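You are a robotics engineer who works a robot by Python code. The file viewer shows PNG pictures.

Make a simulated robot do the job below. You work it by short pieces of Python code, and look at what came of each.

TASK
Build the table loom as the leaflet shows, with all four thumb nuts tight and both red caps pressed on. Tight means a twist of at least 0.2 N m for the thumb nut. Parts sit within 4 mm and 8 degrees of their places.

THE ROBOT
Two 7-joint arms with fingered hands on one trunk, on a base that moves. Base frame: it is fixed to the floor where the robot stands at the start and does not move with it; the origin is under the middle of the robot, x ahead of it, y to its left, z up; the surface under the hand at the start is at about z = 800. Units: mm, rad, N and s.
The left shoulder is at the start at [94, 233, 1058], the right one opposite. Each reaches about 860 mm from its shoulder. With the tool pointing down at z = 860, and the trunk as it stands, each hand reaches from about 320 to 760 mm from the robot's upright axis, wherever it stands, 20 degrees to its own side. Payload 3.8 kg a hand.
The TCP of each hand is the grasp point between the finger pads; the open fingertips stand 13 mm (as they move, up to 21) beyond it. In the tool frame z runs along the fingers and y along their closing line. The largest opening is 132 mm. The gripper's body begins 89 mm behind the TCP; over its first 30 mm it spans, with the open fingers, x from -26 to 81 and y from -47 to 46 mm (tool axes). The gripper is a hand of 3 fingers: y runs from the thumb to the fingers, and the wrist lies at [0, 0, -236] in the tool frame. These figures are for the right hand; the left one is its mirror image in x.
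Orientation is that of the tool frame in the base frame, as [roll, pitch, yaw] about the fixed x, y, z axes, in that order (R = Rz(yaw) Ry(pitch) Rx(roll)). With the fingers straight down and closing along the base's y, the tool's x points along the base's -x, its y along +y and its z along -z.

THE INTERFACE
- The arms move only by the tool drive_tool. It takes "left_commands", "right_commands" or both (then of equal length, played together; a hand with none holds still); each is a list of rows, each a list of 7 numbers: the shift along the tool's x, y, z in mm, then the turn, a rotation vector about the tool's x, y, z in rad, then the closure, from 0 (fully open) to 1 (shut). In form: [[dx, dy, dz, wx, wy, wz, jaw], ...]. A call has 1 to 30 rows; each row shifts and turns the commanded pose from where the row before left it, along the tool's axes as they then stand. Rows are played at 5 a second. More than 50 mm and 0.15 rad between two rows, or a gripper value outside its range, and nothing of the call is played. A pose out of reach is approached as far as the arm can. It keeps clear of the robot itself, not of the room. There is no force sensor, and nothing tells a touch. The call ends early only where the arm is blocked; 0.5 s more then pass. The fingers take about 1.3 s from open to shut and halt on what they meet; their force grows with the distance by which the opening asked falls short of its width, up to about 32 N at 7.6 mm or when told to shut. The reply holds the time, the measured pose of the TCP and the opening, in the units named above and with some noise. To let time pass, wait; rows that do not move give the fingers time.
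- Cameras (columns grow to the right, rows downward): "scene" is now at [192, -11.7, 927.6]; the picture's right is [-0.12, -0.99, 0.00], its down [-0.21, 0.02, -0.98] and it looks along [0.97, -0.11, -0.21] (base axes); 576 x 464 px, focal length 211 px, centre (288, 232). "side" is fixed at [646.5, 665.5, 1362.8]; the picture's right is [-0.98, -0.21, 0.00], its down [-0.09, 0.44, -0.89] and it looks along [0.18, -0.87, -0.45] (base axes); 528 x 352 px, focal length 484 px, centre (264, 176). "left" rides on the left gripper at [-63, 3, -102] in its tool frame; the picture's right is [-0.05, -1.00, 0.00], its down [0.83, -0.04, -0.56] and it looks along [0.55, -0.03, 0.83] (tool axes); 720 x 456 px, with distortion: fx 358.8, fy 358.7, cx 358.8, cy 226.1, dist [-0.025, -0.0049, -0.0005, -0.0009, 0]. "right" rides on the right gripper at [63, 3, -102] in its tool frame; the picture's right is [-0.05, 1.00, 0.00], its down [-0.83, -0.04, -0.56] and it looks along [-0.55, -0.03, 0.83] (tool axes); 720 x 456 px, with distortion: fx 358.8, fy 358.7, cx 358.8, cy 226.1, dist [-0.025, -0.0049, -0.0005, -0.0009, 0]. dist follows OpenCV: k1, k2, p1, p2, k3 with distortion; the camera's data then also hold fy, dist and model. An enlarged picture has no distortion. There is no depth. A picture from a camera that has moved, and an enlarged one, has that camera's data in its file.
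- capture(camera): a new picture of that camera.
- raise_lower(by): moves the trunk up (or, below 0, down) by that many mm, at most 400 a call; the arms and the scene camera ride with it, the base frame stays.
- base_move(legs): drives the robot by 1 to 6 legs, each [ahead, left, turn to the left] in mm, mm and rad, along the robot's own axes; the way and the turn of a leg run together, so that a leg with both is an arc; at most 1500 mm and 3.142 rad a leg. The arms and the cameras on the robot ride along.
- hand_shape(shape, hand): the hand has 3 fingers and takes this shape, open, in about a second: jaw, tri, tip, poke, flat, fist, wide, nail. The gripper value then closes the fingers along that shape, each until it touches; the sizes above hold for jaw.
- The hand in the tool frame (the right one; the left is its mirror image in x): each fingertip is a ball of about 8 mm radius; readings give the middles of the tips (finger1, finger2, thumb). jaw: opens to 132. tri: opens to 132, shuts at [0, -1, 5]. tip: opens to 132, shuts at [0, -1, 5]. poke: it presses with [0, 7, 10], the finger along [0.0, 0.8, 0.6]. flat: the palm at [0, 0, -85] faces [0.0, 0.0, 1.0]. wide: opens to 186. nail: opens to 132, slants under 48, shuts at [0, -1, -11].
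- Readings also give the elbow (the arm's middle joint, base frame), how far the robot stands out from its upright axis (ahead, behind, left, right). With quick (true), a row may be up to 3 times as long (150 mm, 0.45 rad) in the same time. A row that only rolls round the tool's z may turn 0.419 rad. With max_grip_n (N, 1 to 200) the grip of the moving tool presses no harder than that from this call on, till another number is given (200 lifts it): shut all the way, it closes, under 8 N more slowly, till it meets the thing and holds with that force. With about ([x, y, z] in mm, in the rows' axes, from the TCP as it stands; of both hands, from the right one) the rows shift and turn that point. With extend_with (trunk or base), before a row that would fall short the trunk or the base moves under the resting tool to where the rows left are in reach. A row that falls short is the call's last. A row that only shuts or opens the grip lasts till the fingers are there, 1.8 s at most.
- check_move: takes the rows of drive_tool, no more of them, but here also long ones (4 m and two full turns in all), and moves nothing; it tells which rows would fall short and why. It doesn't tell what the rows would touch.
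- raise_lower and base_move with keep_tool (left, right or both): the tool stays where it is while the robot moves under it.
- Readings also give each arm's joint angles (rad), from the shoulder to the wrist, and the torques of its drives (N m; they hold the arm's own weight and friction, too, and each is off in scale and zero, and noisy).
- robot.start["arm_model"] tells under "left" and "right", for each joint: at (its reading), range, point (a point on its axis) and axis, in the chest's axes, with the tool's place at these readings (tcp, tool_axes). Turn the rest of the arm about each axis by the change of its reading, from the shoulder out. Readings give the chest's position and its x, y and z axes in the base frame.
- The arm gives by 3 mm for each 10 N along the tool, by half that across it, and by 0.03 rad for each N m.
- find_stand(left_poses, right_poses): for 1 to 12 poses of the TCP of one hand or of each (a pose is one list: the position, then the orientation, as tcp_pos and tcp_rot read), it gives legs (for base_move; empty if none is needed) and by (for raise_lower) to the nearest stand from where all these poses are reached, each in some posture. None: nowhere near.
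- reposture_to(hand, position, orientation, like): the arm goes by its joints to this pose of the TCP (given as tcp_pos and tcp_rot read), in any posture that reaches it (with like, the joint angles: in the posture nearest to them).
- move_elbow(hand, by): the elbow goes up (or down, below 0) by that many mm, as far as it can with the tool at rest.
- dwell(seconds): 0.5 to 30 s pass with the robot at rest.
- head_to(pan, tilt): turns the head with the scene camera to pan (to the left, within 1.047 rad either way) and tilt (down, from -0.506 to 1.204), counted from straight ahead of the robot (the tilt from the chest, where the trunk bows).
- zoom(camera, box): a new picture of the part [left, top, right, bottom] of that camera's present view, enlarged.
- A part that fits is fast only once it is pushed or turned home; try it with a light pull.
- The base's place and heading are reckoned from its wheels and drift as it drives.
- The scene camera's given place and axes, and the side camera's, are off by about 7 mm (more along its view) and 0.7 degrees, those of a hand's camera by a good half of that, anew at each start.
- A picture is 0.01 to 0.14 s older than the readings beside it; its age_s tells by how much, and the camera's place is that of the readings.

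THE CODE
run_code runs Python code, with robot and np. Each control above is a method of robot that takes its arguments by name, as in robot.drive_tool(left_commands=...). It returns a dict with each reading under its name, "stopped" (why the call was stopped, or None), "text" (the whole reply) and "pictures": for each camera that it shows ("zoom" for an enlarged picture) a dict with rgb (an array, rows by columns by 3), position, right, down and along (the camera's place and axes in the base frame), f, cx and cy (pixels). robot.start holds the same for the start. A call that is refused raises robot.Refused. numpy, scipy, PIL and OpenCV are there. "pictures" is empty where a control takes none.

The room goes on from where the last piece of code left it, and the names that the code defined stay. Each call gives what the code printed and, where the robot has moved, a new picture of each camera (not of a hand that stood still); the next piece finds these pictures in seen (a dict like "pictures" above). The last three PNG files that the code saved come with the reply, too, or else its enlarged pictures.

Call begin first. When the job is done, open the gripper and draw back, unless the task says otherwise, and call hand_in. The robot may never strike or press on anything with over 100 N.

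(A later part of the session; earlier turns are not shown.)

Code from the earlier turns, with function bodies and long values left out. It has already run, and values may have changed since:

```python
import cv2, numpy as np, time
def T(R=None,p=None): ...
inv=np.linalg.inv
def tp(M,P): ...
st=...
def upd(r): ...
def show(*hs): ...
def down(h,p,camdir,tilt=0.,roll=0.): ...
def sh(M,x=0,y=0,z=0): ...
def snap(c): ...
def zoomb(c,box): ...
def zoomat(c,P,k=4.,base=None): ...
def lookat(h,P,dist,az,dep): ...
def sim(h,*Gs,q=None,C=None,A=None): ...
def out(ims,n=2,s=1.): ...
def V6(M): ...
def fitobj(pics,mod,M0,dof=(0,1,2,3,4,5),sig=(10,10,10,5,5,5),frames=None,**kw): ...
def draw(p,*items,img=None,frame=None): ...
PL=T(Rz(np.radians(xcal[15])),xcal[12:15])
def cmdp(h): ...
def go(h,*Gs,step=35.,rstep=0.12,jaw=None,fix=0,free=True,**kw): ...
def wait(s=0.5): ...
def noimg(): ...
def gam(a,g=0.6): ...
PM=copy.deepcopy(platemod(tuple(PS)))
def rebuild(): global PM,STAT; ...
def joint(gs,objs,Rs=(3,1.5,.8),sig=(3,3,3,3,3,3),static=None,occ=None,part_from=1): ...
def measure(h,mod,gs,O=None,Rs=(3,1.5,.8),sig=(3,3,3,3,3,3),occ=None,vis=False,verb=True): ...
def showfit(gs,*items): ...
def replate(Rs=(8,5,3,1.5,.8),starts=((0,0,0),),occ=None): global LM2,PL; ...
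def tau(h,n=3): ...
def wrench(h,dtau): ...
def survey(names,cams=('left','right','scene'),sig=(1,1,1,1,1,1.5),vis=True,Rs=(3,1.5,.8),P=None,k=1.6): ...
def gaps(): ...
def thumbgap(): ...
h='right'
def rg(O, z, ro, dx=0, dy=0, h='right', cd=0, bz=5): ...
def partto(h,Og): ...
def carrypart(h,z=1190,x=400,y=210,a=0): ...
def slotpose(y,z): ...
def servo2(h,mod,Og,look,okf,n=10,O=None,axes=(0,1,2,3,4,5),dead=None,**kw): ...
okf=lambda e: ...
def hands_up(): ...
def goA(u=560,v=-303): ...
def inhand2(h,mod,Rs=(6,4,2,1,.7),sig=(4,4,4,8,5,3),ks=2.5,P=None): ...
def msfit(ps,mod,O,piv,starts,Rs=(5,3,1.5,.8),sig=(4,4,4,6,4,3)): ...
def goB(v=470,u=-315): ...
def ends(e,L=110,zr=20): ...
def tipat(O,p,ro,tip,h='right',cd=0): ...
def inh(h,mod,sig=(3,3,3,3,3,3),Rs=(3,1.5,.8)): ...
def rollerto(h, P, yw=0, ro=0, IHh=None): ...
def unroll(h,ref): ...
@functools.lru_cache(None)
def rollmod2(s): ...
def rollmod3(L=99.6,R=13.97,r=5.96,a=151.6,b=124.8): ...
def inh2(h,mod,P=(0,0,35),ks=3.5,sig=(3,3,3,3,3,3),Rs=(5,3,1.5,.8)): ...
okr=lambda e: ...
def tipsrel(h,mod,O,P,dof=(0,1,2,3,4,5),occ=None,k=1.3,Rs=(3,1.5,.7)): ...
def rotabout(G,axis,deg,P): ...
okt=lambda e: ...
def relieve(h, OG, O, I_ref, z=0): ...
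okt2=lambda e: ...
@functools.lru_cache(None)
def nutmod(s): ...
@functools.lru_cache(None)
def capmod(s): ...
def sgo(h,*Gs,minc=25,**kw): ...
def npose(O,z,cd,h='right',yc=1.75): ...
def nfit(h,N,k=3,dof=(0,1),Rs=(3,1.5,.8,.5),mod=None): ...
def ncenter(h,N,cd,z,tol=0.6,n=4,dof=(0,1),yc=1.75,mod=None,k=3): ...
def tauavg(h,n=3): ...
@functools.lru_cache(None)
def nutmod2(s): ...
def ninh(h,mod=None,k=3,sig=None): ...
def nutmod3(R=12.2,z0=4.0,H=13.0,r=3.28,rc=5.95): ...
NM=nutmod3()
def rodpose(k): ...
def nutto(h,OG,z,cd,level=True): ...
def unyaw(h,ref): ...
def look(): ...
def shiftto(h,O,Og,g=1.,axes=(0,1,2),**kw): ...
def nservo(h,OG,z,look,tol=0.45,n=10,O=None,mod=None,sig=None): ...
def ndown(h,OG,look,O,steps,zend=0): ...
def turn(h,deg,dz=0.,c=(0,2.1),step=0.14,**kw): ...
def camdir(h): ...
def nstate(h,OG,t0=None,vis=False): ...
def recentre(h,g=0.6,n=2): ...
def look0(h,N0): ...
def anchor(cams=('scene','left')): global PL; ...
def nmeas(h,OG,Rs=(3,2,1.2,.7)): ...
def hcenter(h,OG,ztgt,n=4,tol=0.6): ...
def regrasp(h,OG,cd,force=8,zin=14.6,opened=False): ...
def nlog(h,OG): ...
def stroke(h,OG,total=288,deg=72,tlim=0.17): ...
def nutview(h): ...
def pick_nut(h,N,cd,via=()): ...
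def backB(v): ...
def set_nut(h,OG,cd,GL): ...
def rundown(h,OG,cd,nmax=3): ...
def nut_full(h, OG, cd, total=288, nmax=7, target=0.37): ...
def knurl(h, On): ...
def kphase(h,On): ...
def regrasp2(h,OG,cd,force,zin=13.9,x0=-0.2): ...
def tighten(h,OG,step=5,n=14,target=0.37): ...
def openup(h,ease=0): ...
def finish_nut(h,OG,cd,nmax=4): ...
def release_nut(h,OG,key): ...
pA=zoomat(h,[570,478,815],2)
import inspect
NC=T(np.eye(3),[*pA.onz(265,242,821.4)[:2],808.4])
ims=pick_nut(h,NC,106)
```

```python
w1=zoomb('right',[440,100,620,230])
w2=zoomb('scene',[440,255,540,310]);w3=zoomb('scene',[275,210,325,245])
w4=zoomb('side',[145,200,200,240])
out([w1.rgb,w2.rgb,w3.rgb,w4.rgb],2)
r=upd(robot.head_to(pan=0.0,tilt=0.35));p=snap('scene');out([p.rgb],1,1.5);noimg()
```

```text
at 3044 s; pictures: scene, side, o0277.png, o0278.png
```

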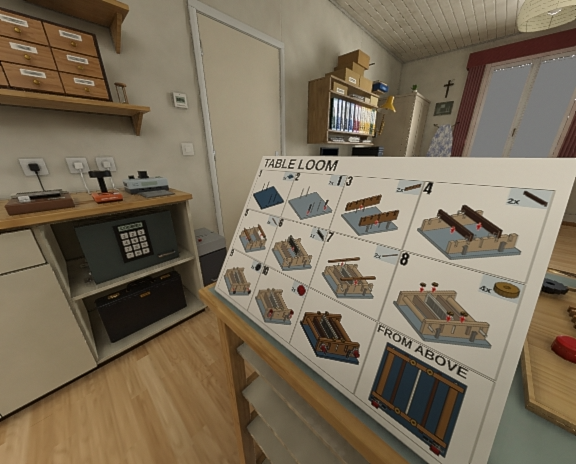

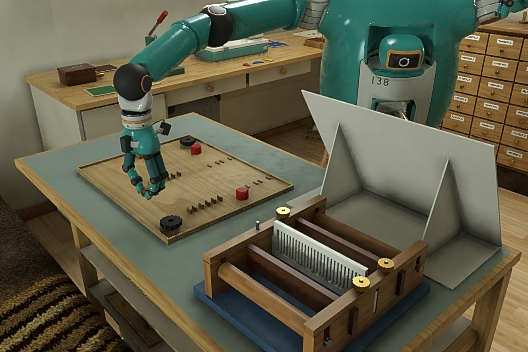

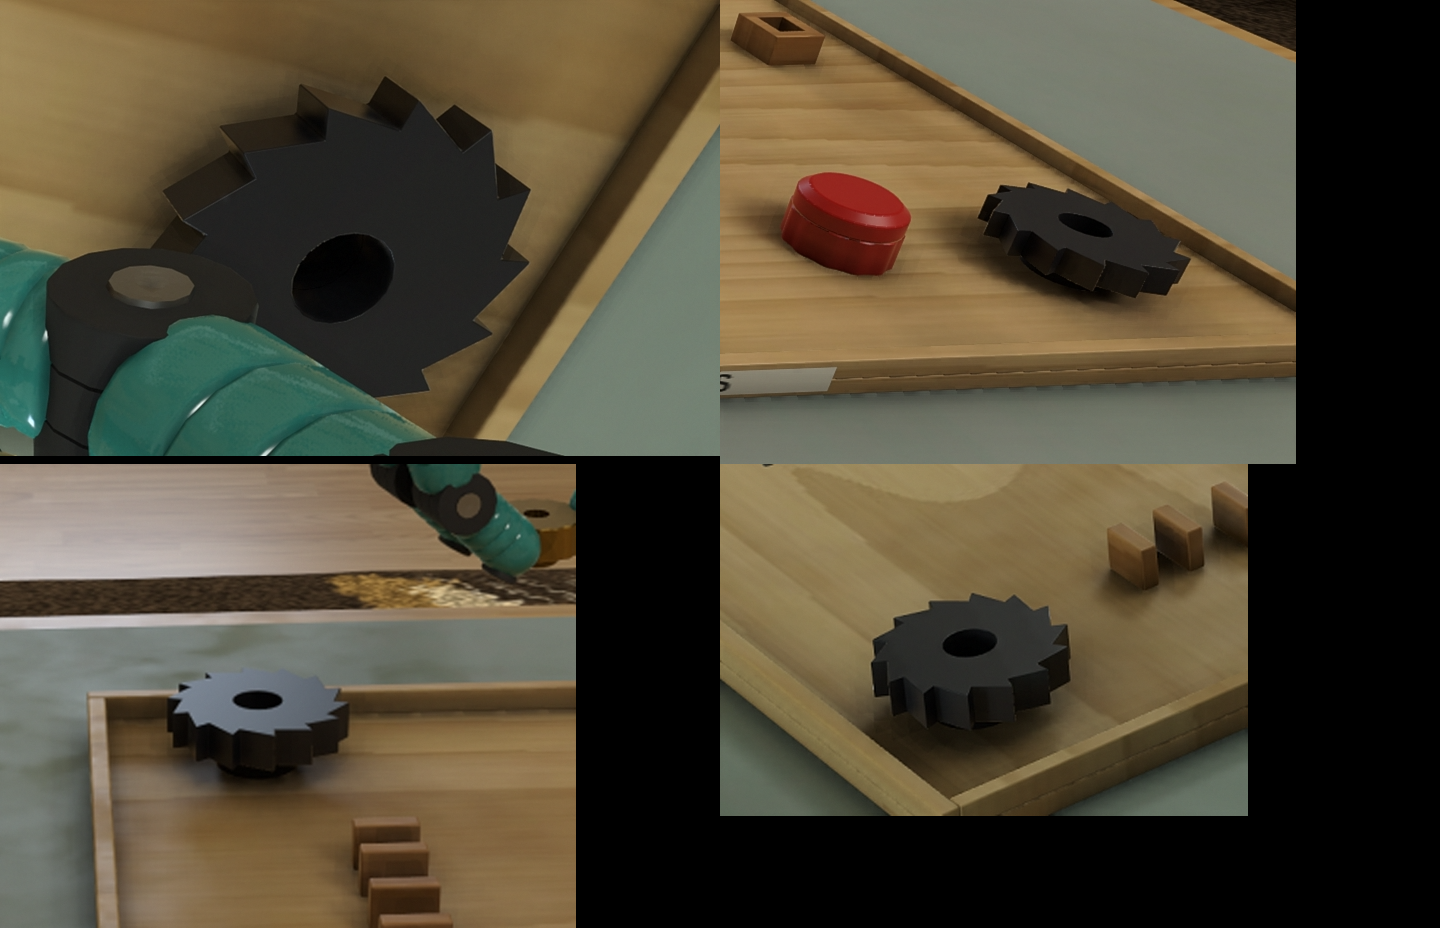

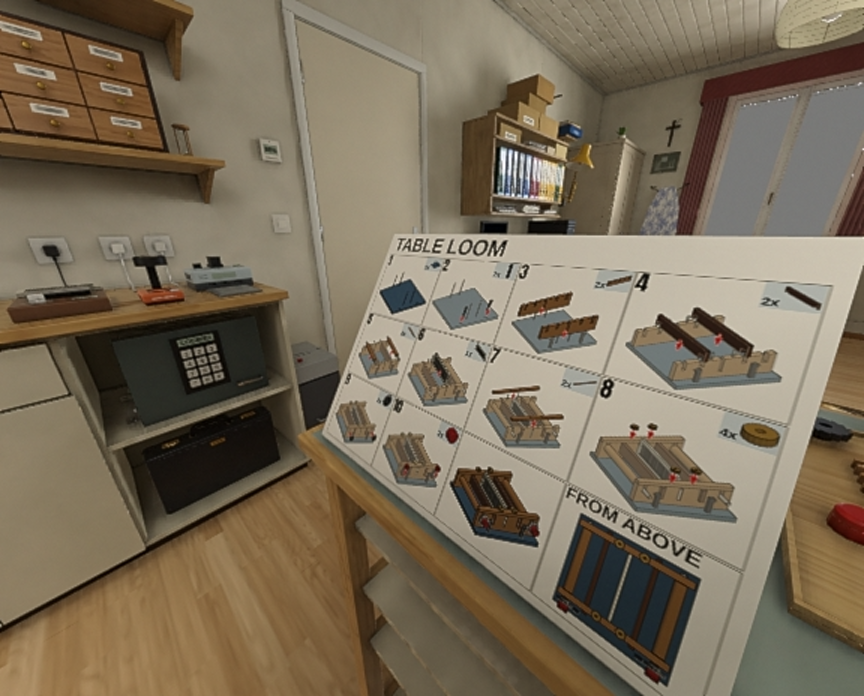

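```python
z1=zoomb('scene',[212,245,270,305]);z2=zoomb('scene',[245,260,315,335]);z3=zoomb('scene',[290,300,375,375]);z4=zoomb('scene',[355,335,485,460])
out([z1.rgb,z2.rgb,z3.rgb,z4.rgb],2,1.4)
z5=zoomb('scene',[360,385,410,425]);z6=zoomb('scene',[410,420,460,460]);out([z5.rgb,z6.rgb],2,1.4);noimg()
```

```text
at 3044 s; pictures: o0280.png, o0281.png
```

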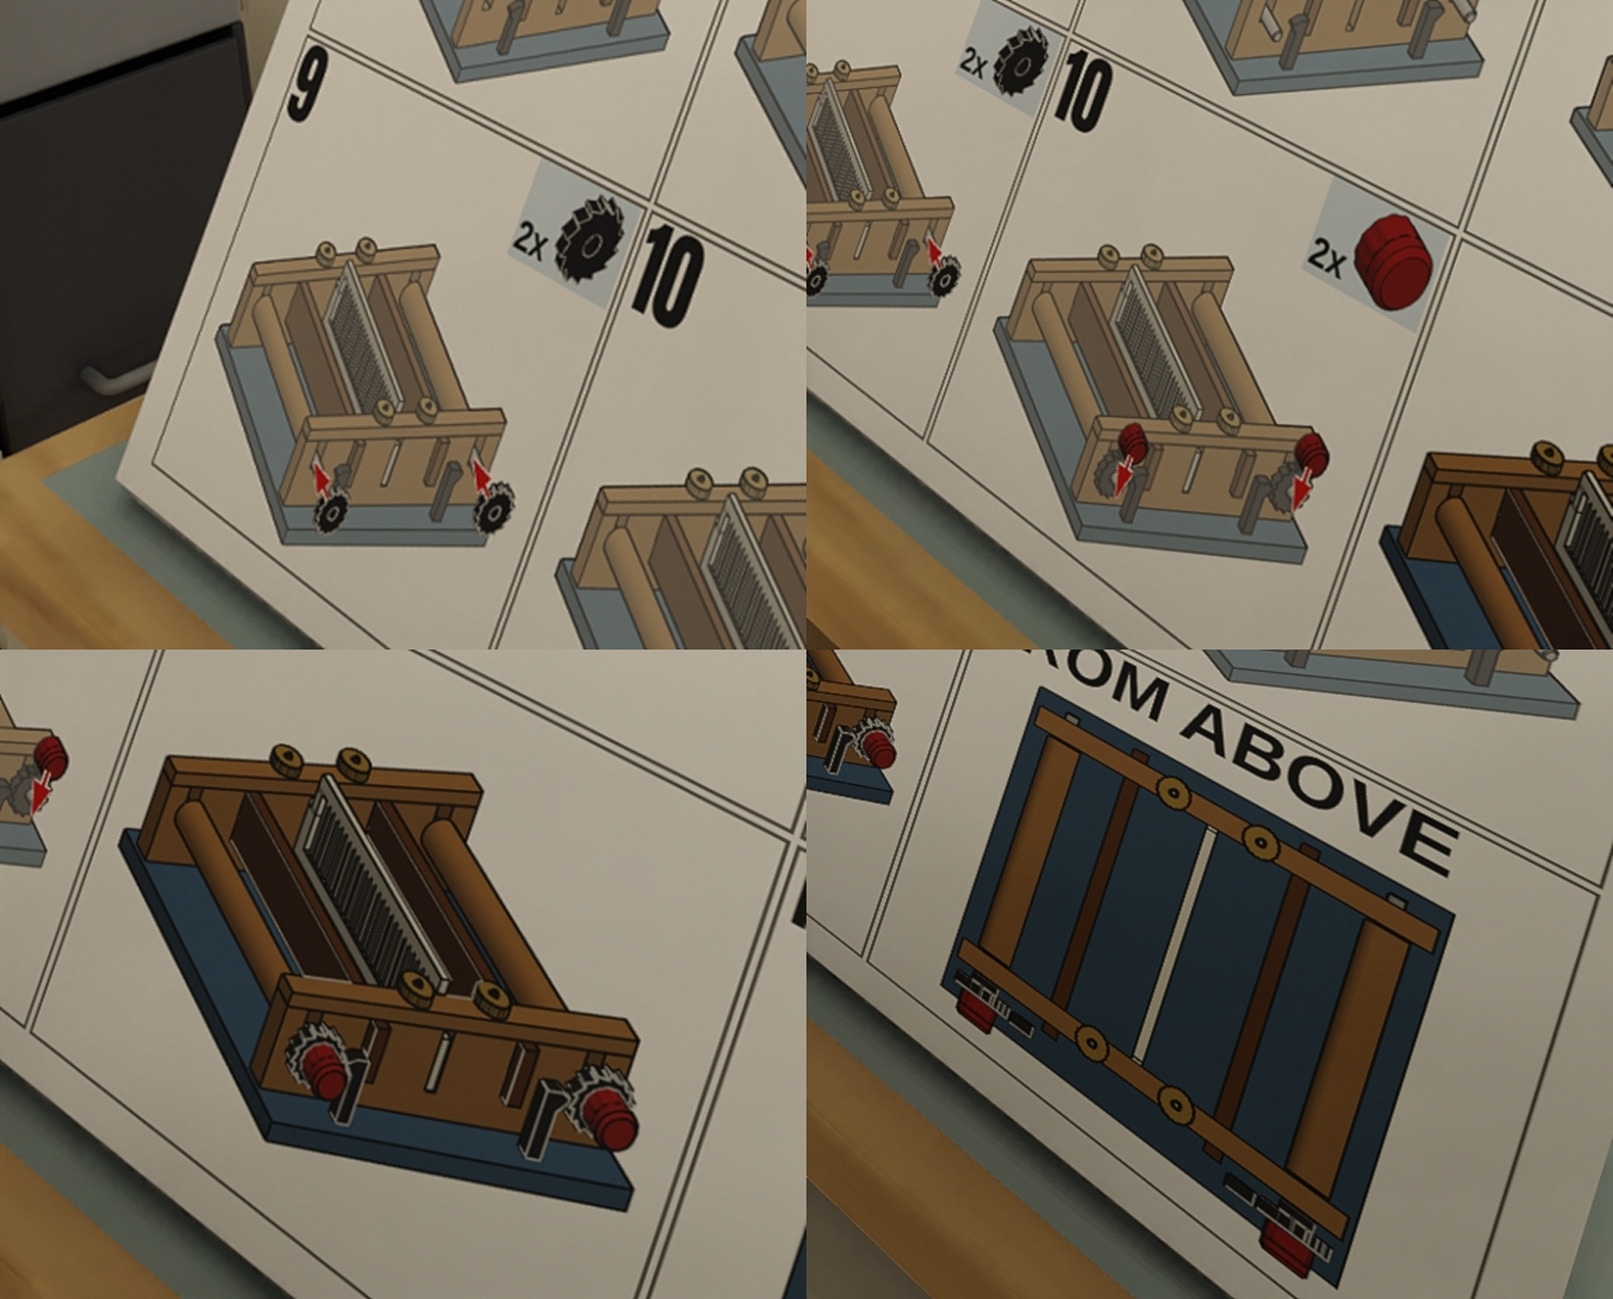

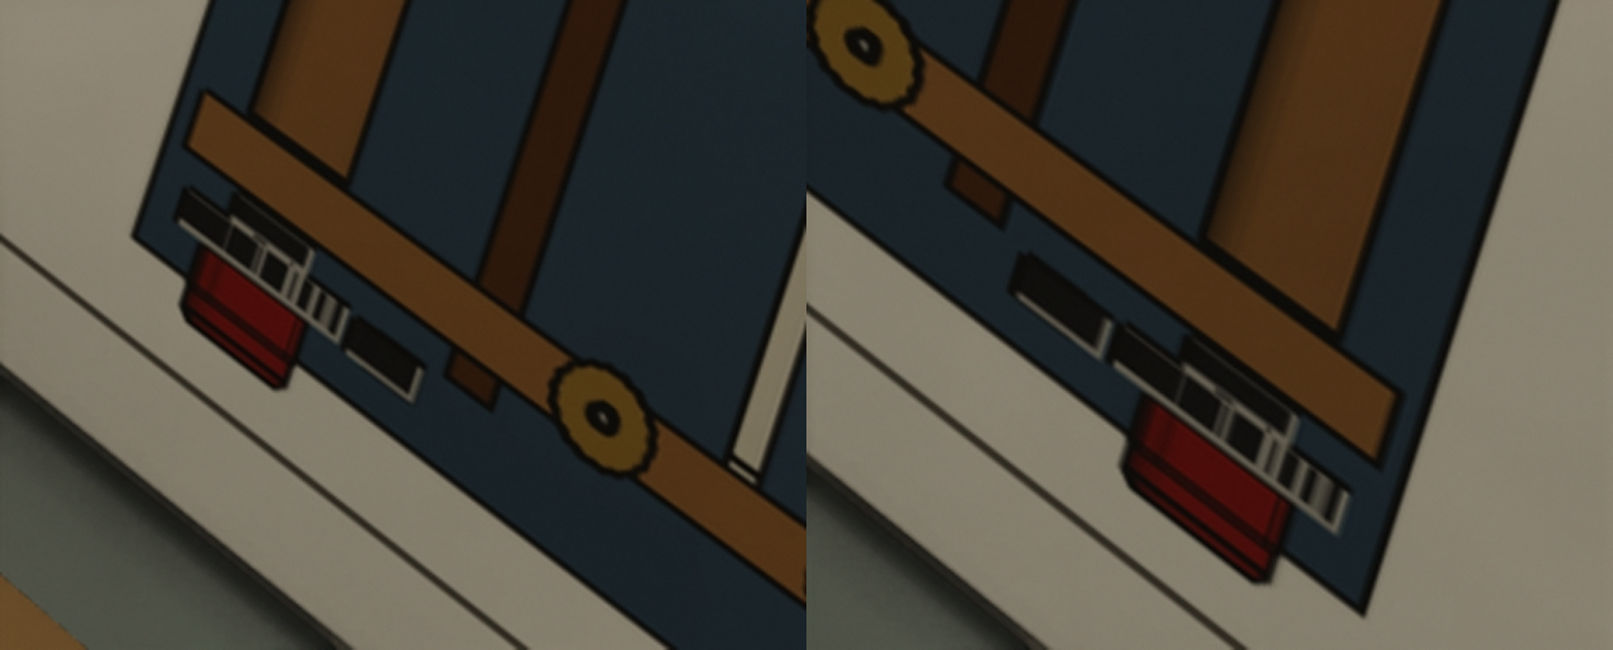

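```python
zz=zoomb('scene',[362,340,472,462]);print(zz.rgb.shape);out([zz.rgb],1,2.5);noimg()
```

```text
(464, 576, 3)
at 3044 s; pictures: o0283.png
```

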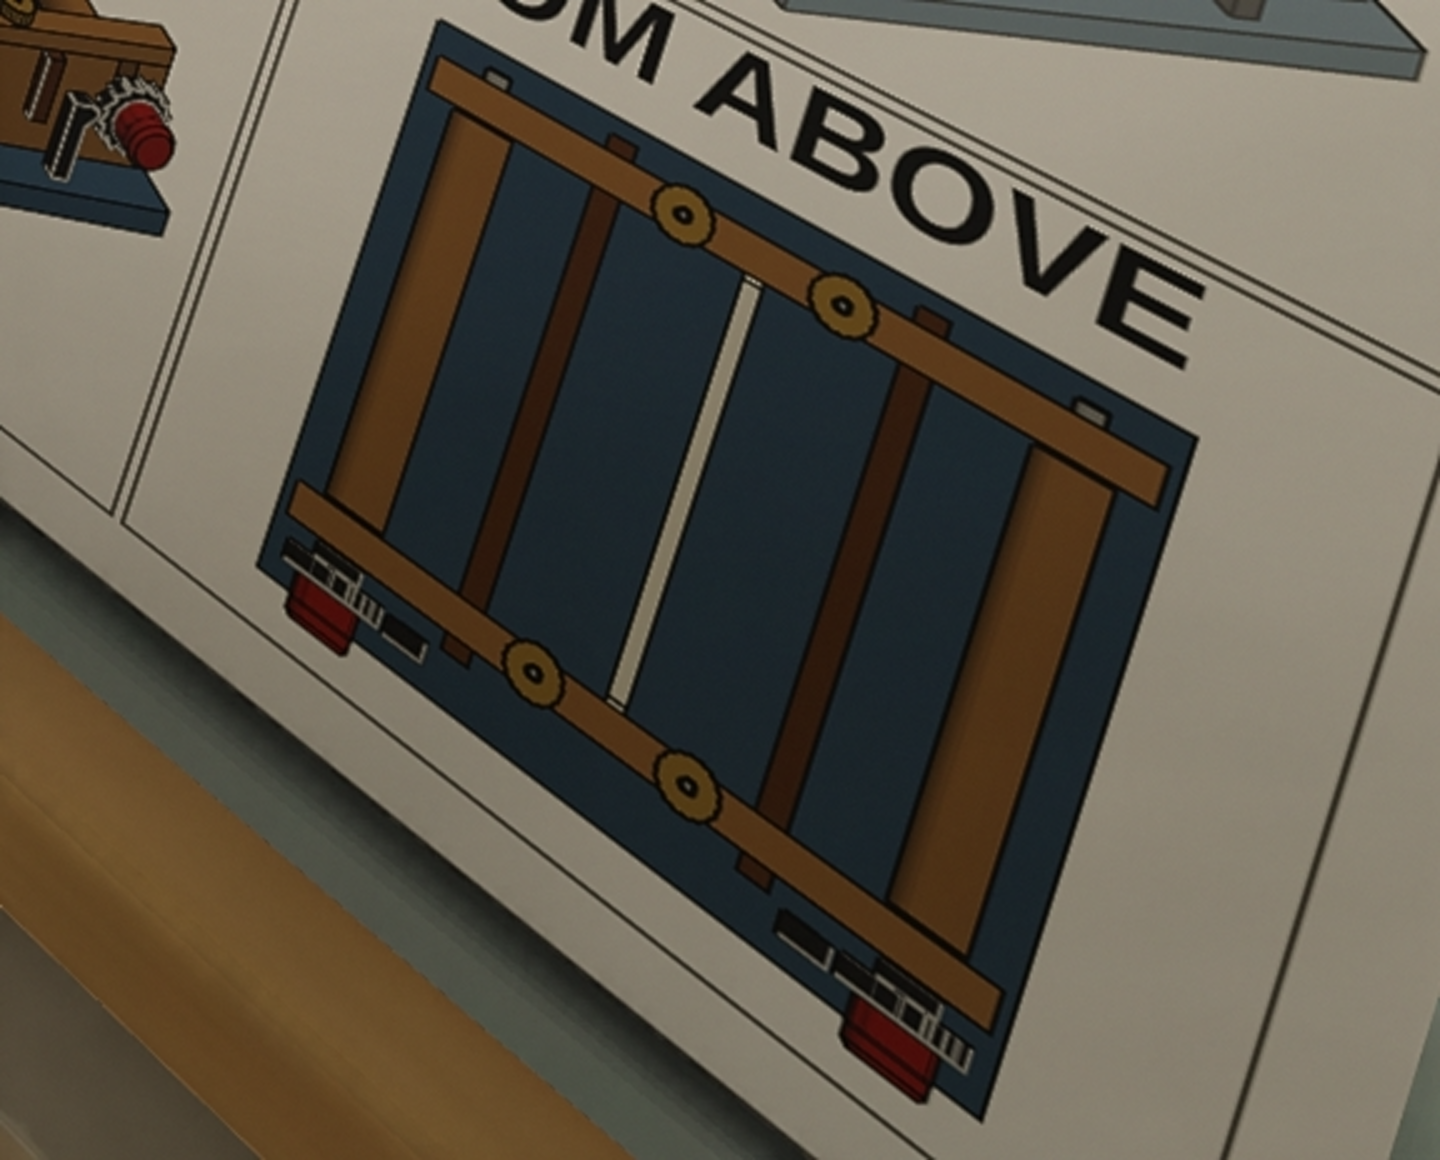

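```python
src=np.float32([[441,20],[1197,438],[982,1121],[258,566]])/2.5-0.3
S=4.;ox,oy=170,150
dst=np.float32([[-150,-135],[150,-135],[150,150],[-150,150]]);dst=(dst+[ox,oy])*S
Hh=cv2.getPerspectiveTransform(src.astype(np.float32),dst.astype(np.float32))
im=cv2.warpPerspective(gam(zz.rgb) if False else zz.rgb,Hh,(1360,1320),flags=cv2.INTER_CUBIC)
im=(255*(im/255.)**0.6).astype(np.uint8)
for xx in (-125,-119,-101,101,110,119,125,130,139,150,161):
    cv2.line(im,(0,int((xx+oy)*S)),(40,int((xx+oy)*S)),(0,255,0),1);cv2.putText(im,str(xx),(42,int((xx+oy)*S)+4),0,0.4,(0,90,0),1)
out([im],1)
c1=im[int((95+oy)*S):,int((-160+ox)*S):int((-50+ox)*S)];c2=im[int((95+oy)*S):,int((50+ox)*S):int((160+ox)*S)]
cs=[]
for c in (c1,c2):
    c=cv2.resize(c,None,fx=2,fy=2,interpolation=cv2.INTER_CUBIC)
    for xx in range(100,170,5):
        y=int((xx-95)*S*2);cv2.line(c,(0,y),(c.shape[1],y),(0,255,0),1) if xx%10==0 else cv2.line(c,(0,y),(30,y),(0,255,0),1);cv2.putText(c,str(xx),(32,y-2),0,0.5,(255,255,0),1)
    cs.append(c)
out(cs,2);noimg()
```

```text
at 3044 s; pictures: o0285.png, o0286.png
```

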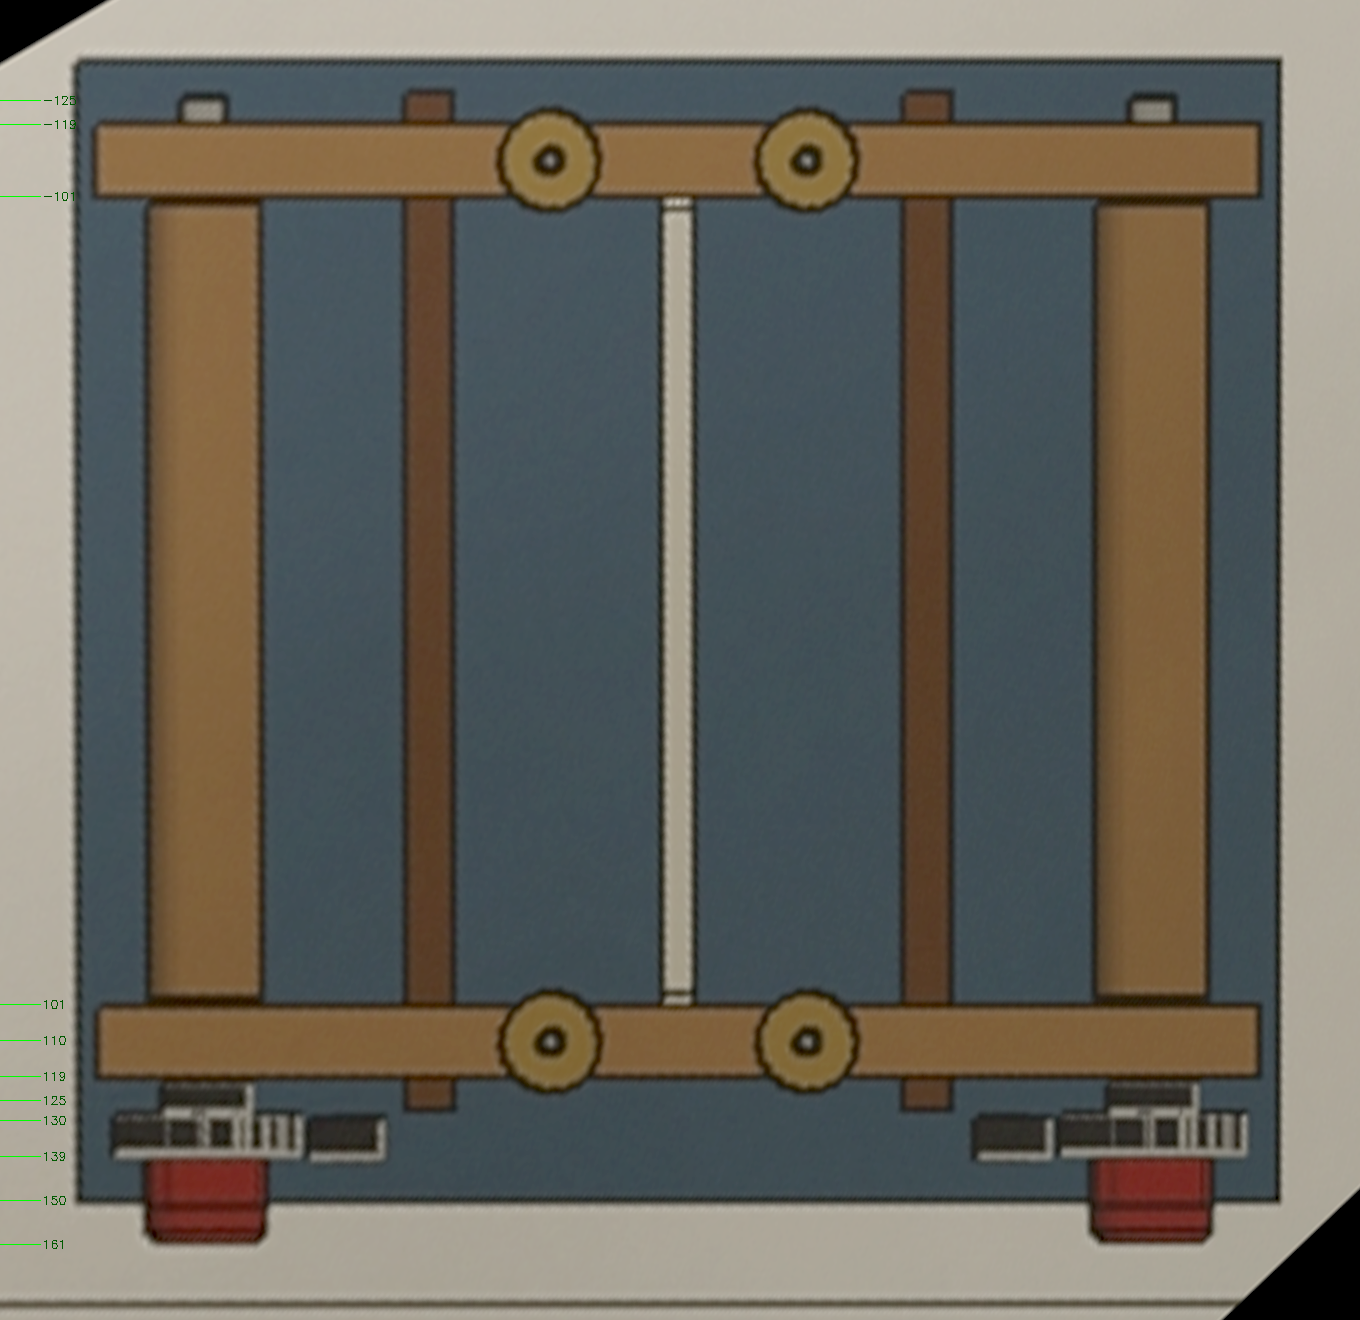

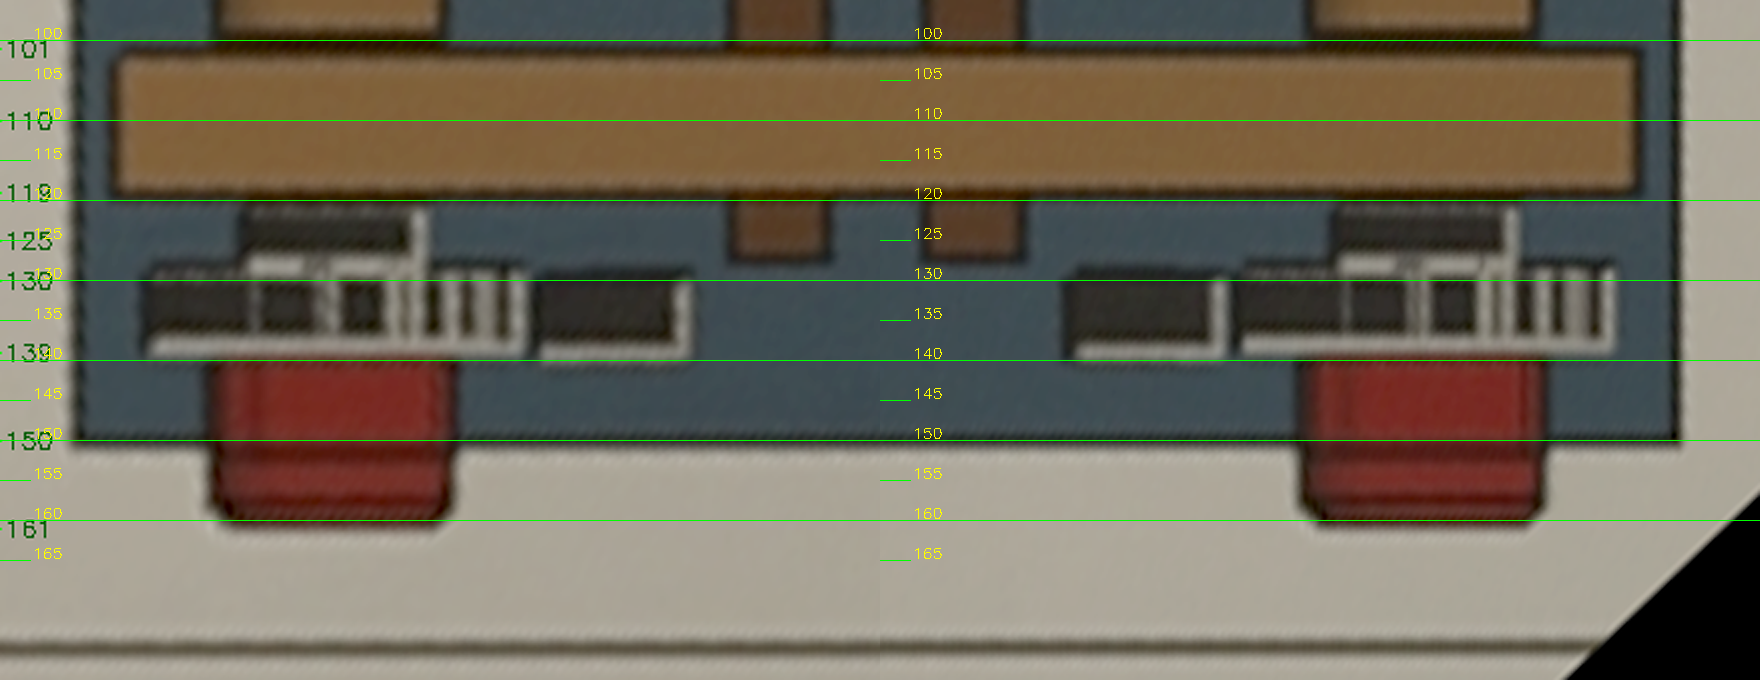

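```python
backB(475);noimg()
```

```text
reloc dx -26.3 dy -11.6 da 0.91 n=765 med=1.95 in=0.13 peak 1.58
robot [-411.  493.] -0.4 chest z 1179.4 out [453.0, 280.0, 501.0, 501.0] t 3073.2
left [  -6.8  702.5 1227.9] x [1.    0.002 0.003] z [ 0.003 -0.003 -1.   ] w 131.8 q [ 2.12  1.24 -1.3   1.69  2.11 -1.88 -0.56] elb [-180.  928. 1360.]
right [  -8.5  282.8 1228.7] x [-1.     0.001 -0.001] z [ 0.001 -0.001 -1.   ] w 13.4 q [ 2.17  1.25 -1.36  1.69  2.13 -1.85 -0.59] elb [-187.   61. 1368.]
reloc dx 0.9 dy -4.9 da -0.13 n=701 med=1.16 in=0.16 peak 1.20
robot [-313.  480.] 0.6 chest z 1178.1 out [452.0, 280.0, 500.0, 502.0] t 3074.9
left [  83.3  691.8 1228.1] x [1.    0.008 0.005] z [ 0.005 -0.001 -1.   ] w 131.8 q [ 2.12  1.24 -1.3   1.69  2.11 -1.88 -0.56] elb [ -89.  912. 1362.]
right [  84.6  270.9 1229.2] x [-1.    -0.007 -0.003] z [ 0.003  0.002 -1.   ] w 14.6 q [ 2.17  1.25 -1.36  1.69  2.13 -1.85 -0.59] elb [ -87.   49. 1364.]
in hand [-0.32  1.88 11.72] [-0.004  0.013 -1.   ] w 14.6 n=59 med=0.08 in=0.86
at 3075 s; pictures: scene, right, left, side, o0288.png
```

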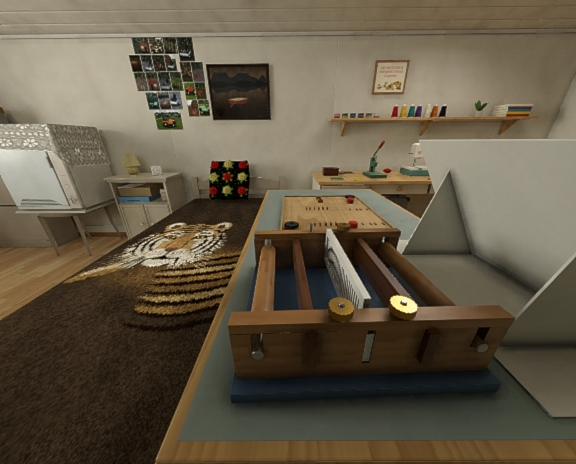

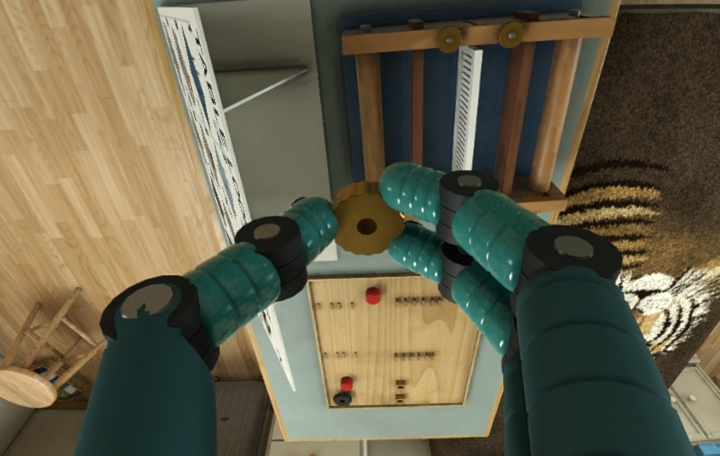

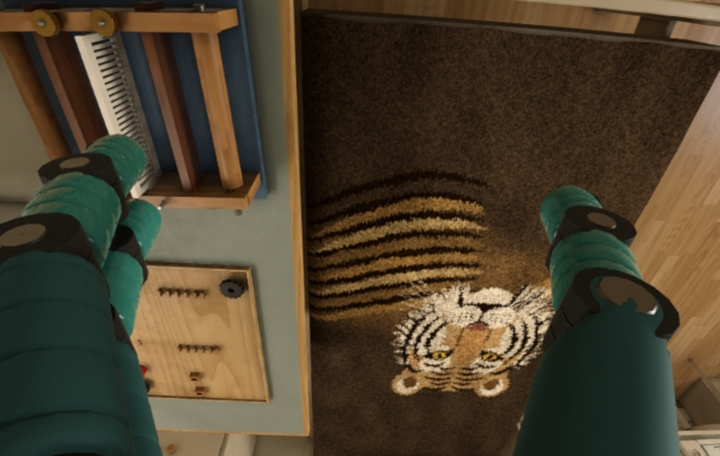

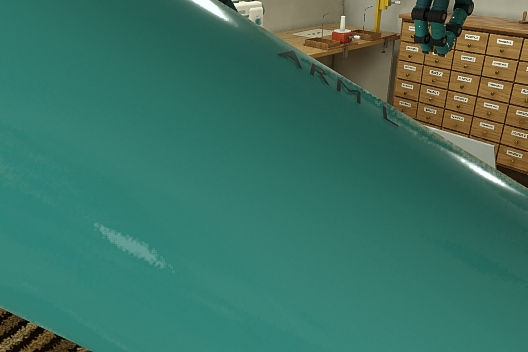

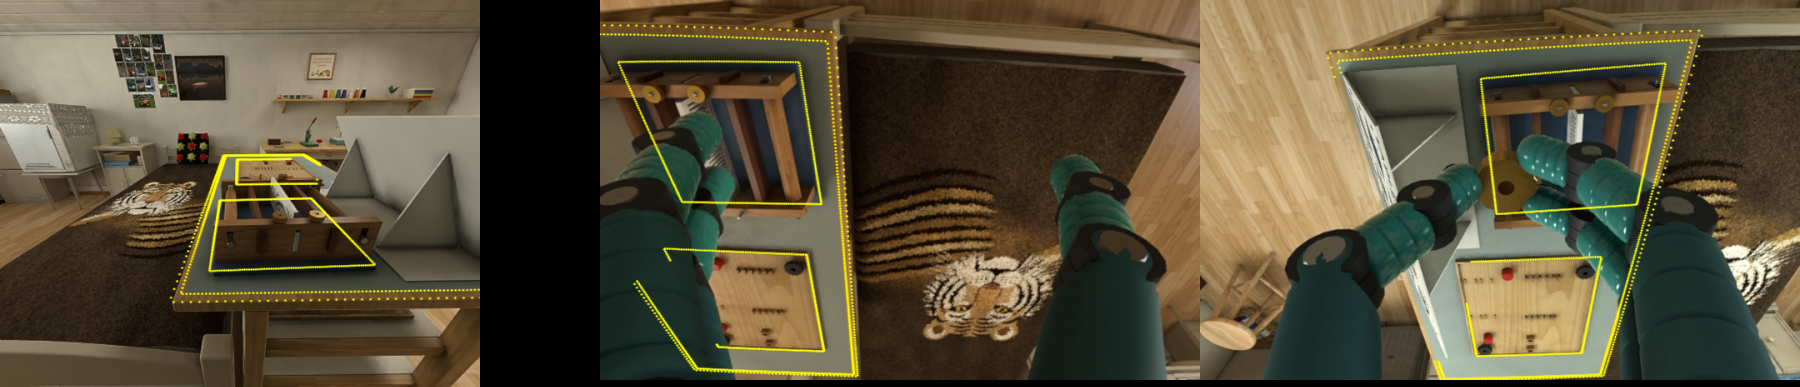

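```python
P0=PL.copy()
ps=[]
for c in ('scene','right'):
    s0=snap(c);ps.append(zoomat(c,tp(PL,[0,0,40]),1.6 if c=='scene' else 1.2,s0))
P2=fitobj(ps,PM,PL,dof=(0,1,5),Rs=(10,7,5,3,1.5,.8),verb=False);print(V6(inv(PL)@P2).round(2),st.q)
PL=P2;rebuild();anchor(('scene','right'))
out([draw(p,(PM,PL)) for p in ps],2)
OG=rodpose('FL');print(sim(h,down(h,[170,400,1130],20),nutto(h,OG,110,45,False),nutto(h,OG,60,70,False),nutto(h,OG,30,90,False)));noimg()
```

```text
[-0.23 -0.35 -0.    0.   -0.   -0.16] (2065, 0.4885935988397823, 0.36513317191283295)
anchor [-0.03 -0.03 -0.  ] n=2061 med=0.48 in=0.37
[(np.float64(0.1), 128, array([ 2.02,  0.82, -1.41,  1.41,  1.96, -1.67, -0.88])), (np.float64(0.0), 122, array([ 1.87,  0.38, -1.45,  0.64,  1.8 , -1.6 , -1.71])), (np.float64(0.0), 101, array([ 1.79,  0.37, -1.46,  0.67,  1.76, -1.53, -2.13])), (np.float64(0.0), 90, array([ 1.75,  0.35, -1.46,  0.66,  1.74, -1.48, -2.48]))]
at 3075 s; pictures: o0290.png
```

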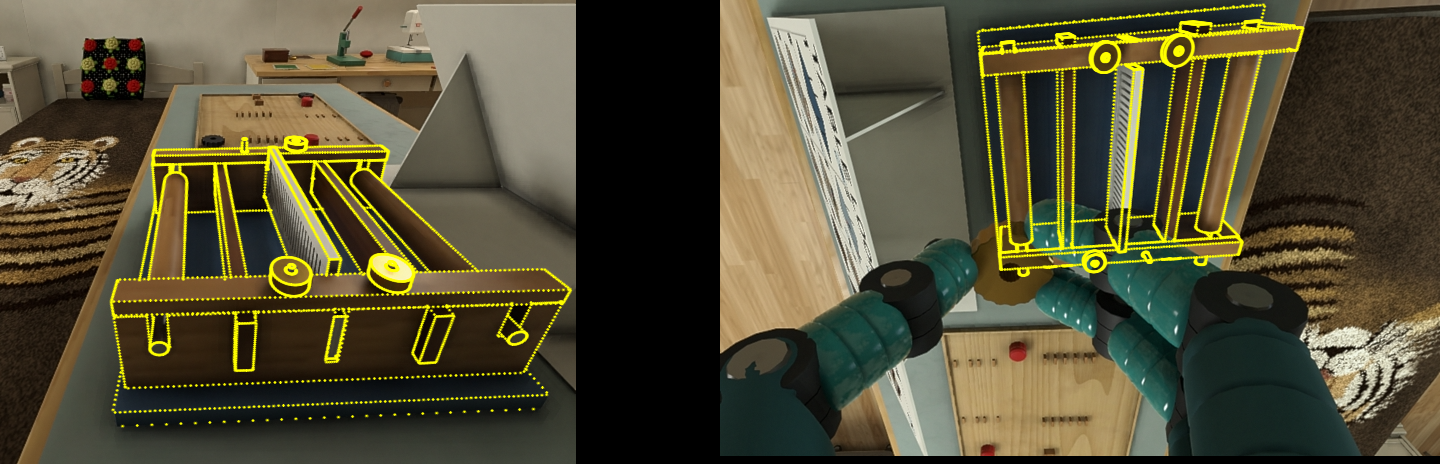

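```python
sgo(h,down(h,[170,400,1130],20),nutto(h,OG,110,45,False))
GL=lookat('left',tp(OG,[0,0,20]),340,-85,28)
O=set_nut(h,OG,90,GL);show();noimg()
```

```text
[ 0.93  0.92 28.89 -0.74 -1.59 -0.  ] [-1.73  1.62 13.36] [-0.008  0.024 -1.   ] (153, 0.11246621572880777, 0.8496732026143791) (2747, 0.2597693449939345, 0.545686203130688)
  e [ 0.93  0.92 28.89 -0.74 -1.59] in=0.85
  e [-0.85  0.9  17.33 -0.7  -1.73] in=0.87
  e [ 0.08 -0.26 18.28 -0.8  -1.33] in=0.88
  e [ 0.02 -0.22 16.13 -0.71 -1.81] IH [-1.5  1.7 13.2] F [-0.3  0.   0.1] in=0.87
  e [ 0.15 -0.35 13.98 -0.76 -2.05] IH [-1.4  1.6 13. ] F [-0.4 -0.2 -0. ] in=0.87
  e [ 0.16 -0.31 11.89 -0.74 -2.02] IH [-1.5  1.7 13. ] F [-0.5 -0.2  0. ] in=0.86
  e [ 0.16 -0.39  9.7  -0.78 -1.68] IH [-1.3  1.7 12.9] F [-0.3 -0.1  0. ] in=0.87
  e [ 0.17 -0.43  7.56 -0.89 -1.62] IH [-1.4  1.7 13.1] F [-0.3 -0.1  0.1] in=0.88
  e [ 0.53 -0.34  6.1  -0.46 -1.33] IH [-1.5  1.9 13.1] F [-0.6  0.7  0.1] in=0.87
  e [-0.07 -0.    3.9   0.05 -0.46] IH [-1.5  1.6 12.9] F [0.4 0.5 0.3] in=0.87
  e [-0.16  0.    3.86  0.12 -0.05] IH [-1.6  1.7 12.4] F [0.9 1.7 3. ] in=0.89
  e [-0.09  0.03  3.87  0.12 -0.35] IH [-1.5  1.7 12.1] F [0.4 0.4 5. ] in=0.89
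  contact
robot [-313.  480.] 0.6 chest z 1178.1 out [668.0, 280.0, 469.0, 304.0] t 3120.6
left [ 263.1  632.9 1022.9] x [ 0.076 -0.877  0.475] z [ 0.038 -0.473 -0.88 ] w 131.8 q [ 1.53  0.94 -1.12  1.21  1.95 -1.36 -2.49] elb [ -11.  883. 1202.]
right [287.5 436.9 917.9] x [-0.008 -1.     0.002] z [ 0.002 -0.002 -1.   ] w 15.2 q [ 1.71  0.34 -1.47  0.66  1.72 -1.45 -2.47] elb [  39.  277. 1185.]
at 3121 s; pictures: scene, right, left, side, o0292.png
```

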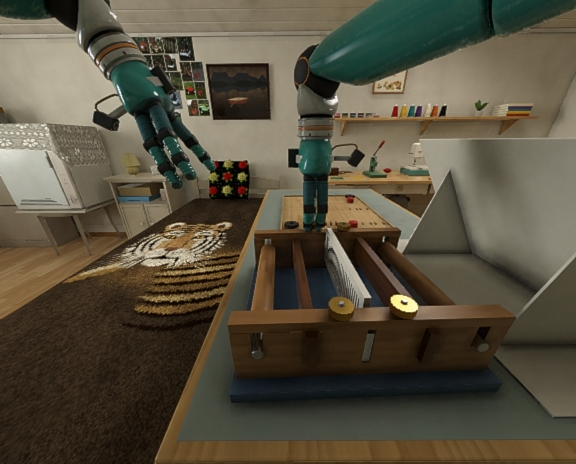

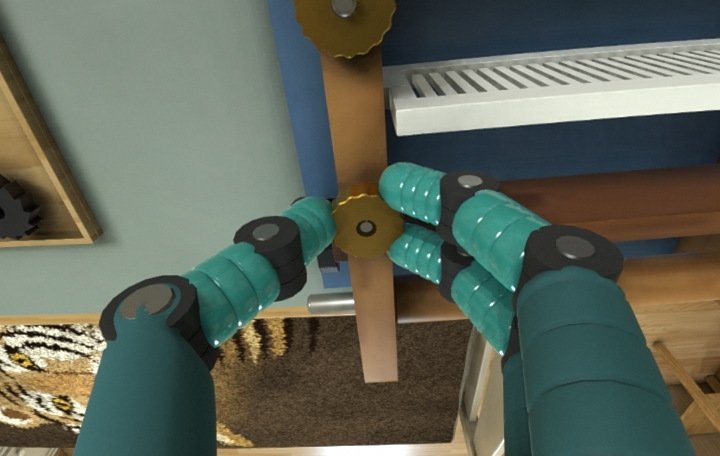

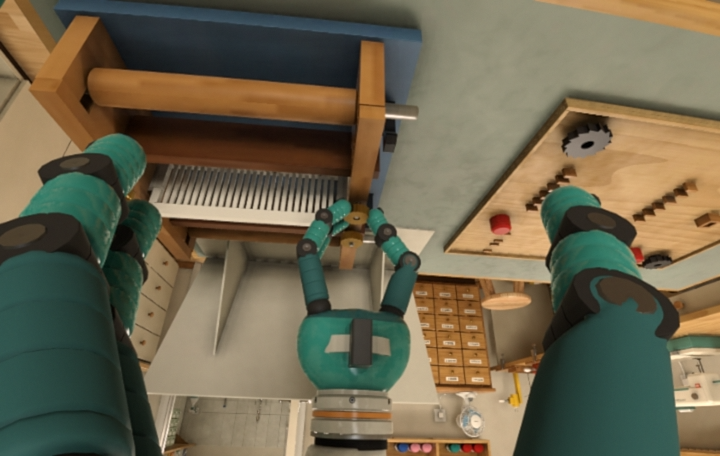

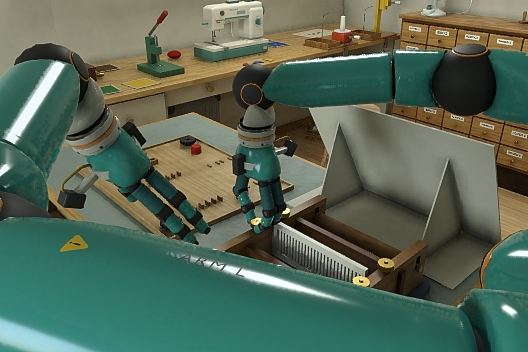

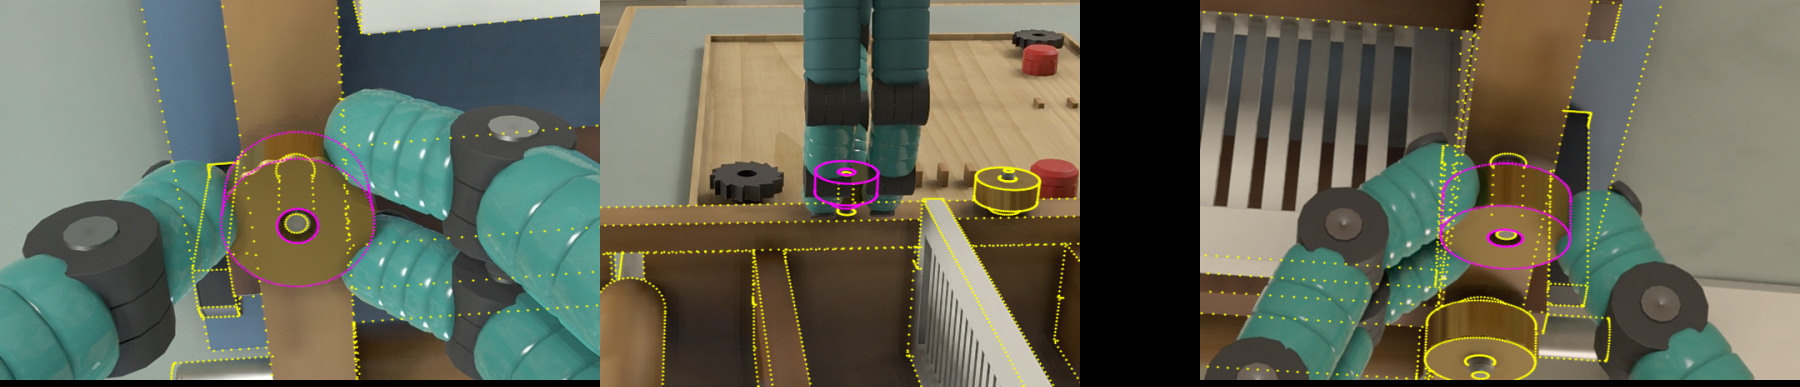

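```python
go(h,sh(cmdp(h),z=2),free=False);wait();On,c,z=nmeas(h,OG);st.c=(c[0]+.8,c[1]-.3);print(c,z)
stroke(h,OG,total=286,deg=72);showfit(st.gs,(NM,sh(OG,z=st.zn)));noimg()
```

```text
[-1.462  1.749 12.493] 3.8059724850218117
cd 18 z 3.72 c [-0.9  2.2 12.1] t7 0.092 q7 -1.22 lag [-0.1 -0.3  0.1] in=0.84
cd -54 z 3.49 c [-0.8  1.9 11.9] t7 0.085 q7 0.06 lag [ 1.5 -0.9  0.4] in=0.93
cd -126 z 3.38 c [-0.6  1.8 12.4] t7 0.093 q7 1.29 lag [ 0.4 -0.6 -0.8] in=0.86
cd 164 z 3.10 c [-0.9  1.7 12.5] t7 0.085 q7 2.50 lag [ 0.1 -1.6 -0.1] in=0.84
at 3145 s; pictures: scene, right, side, o0294.png
```

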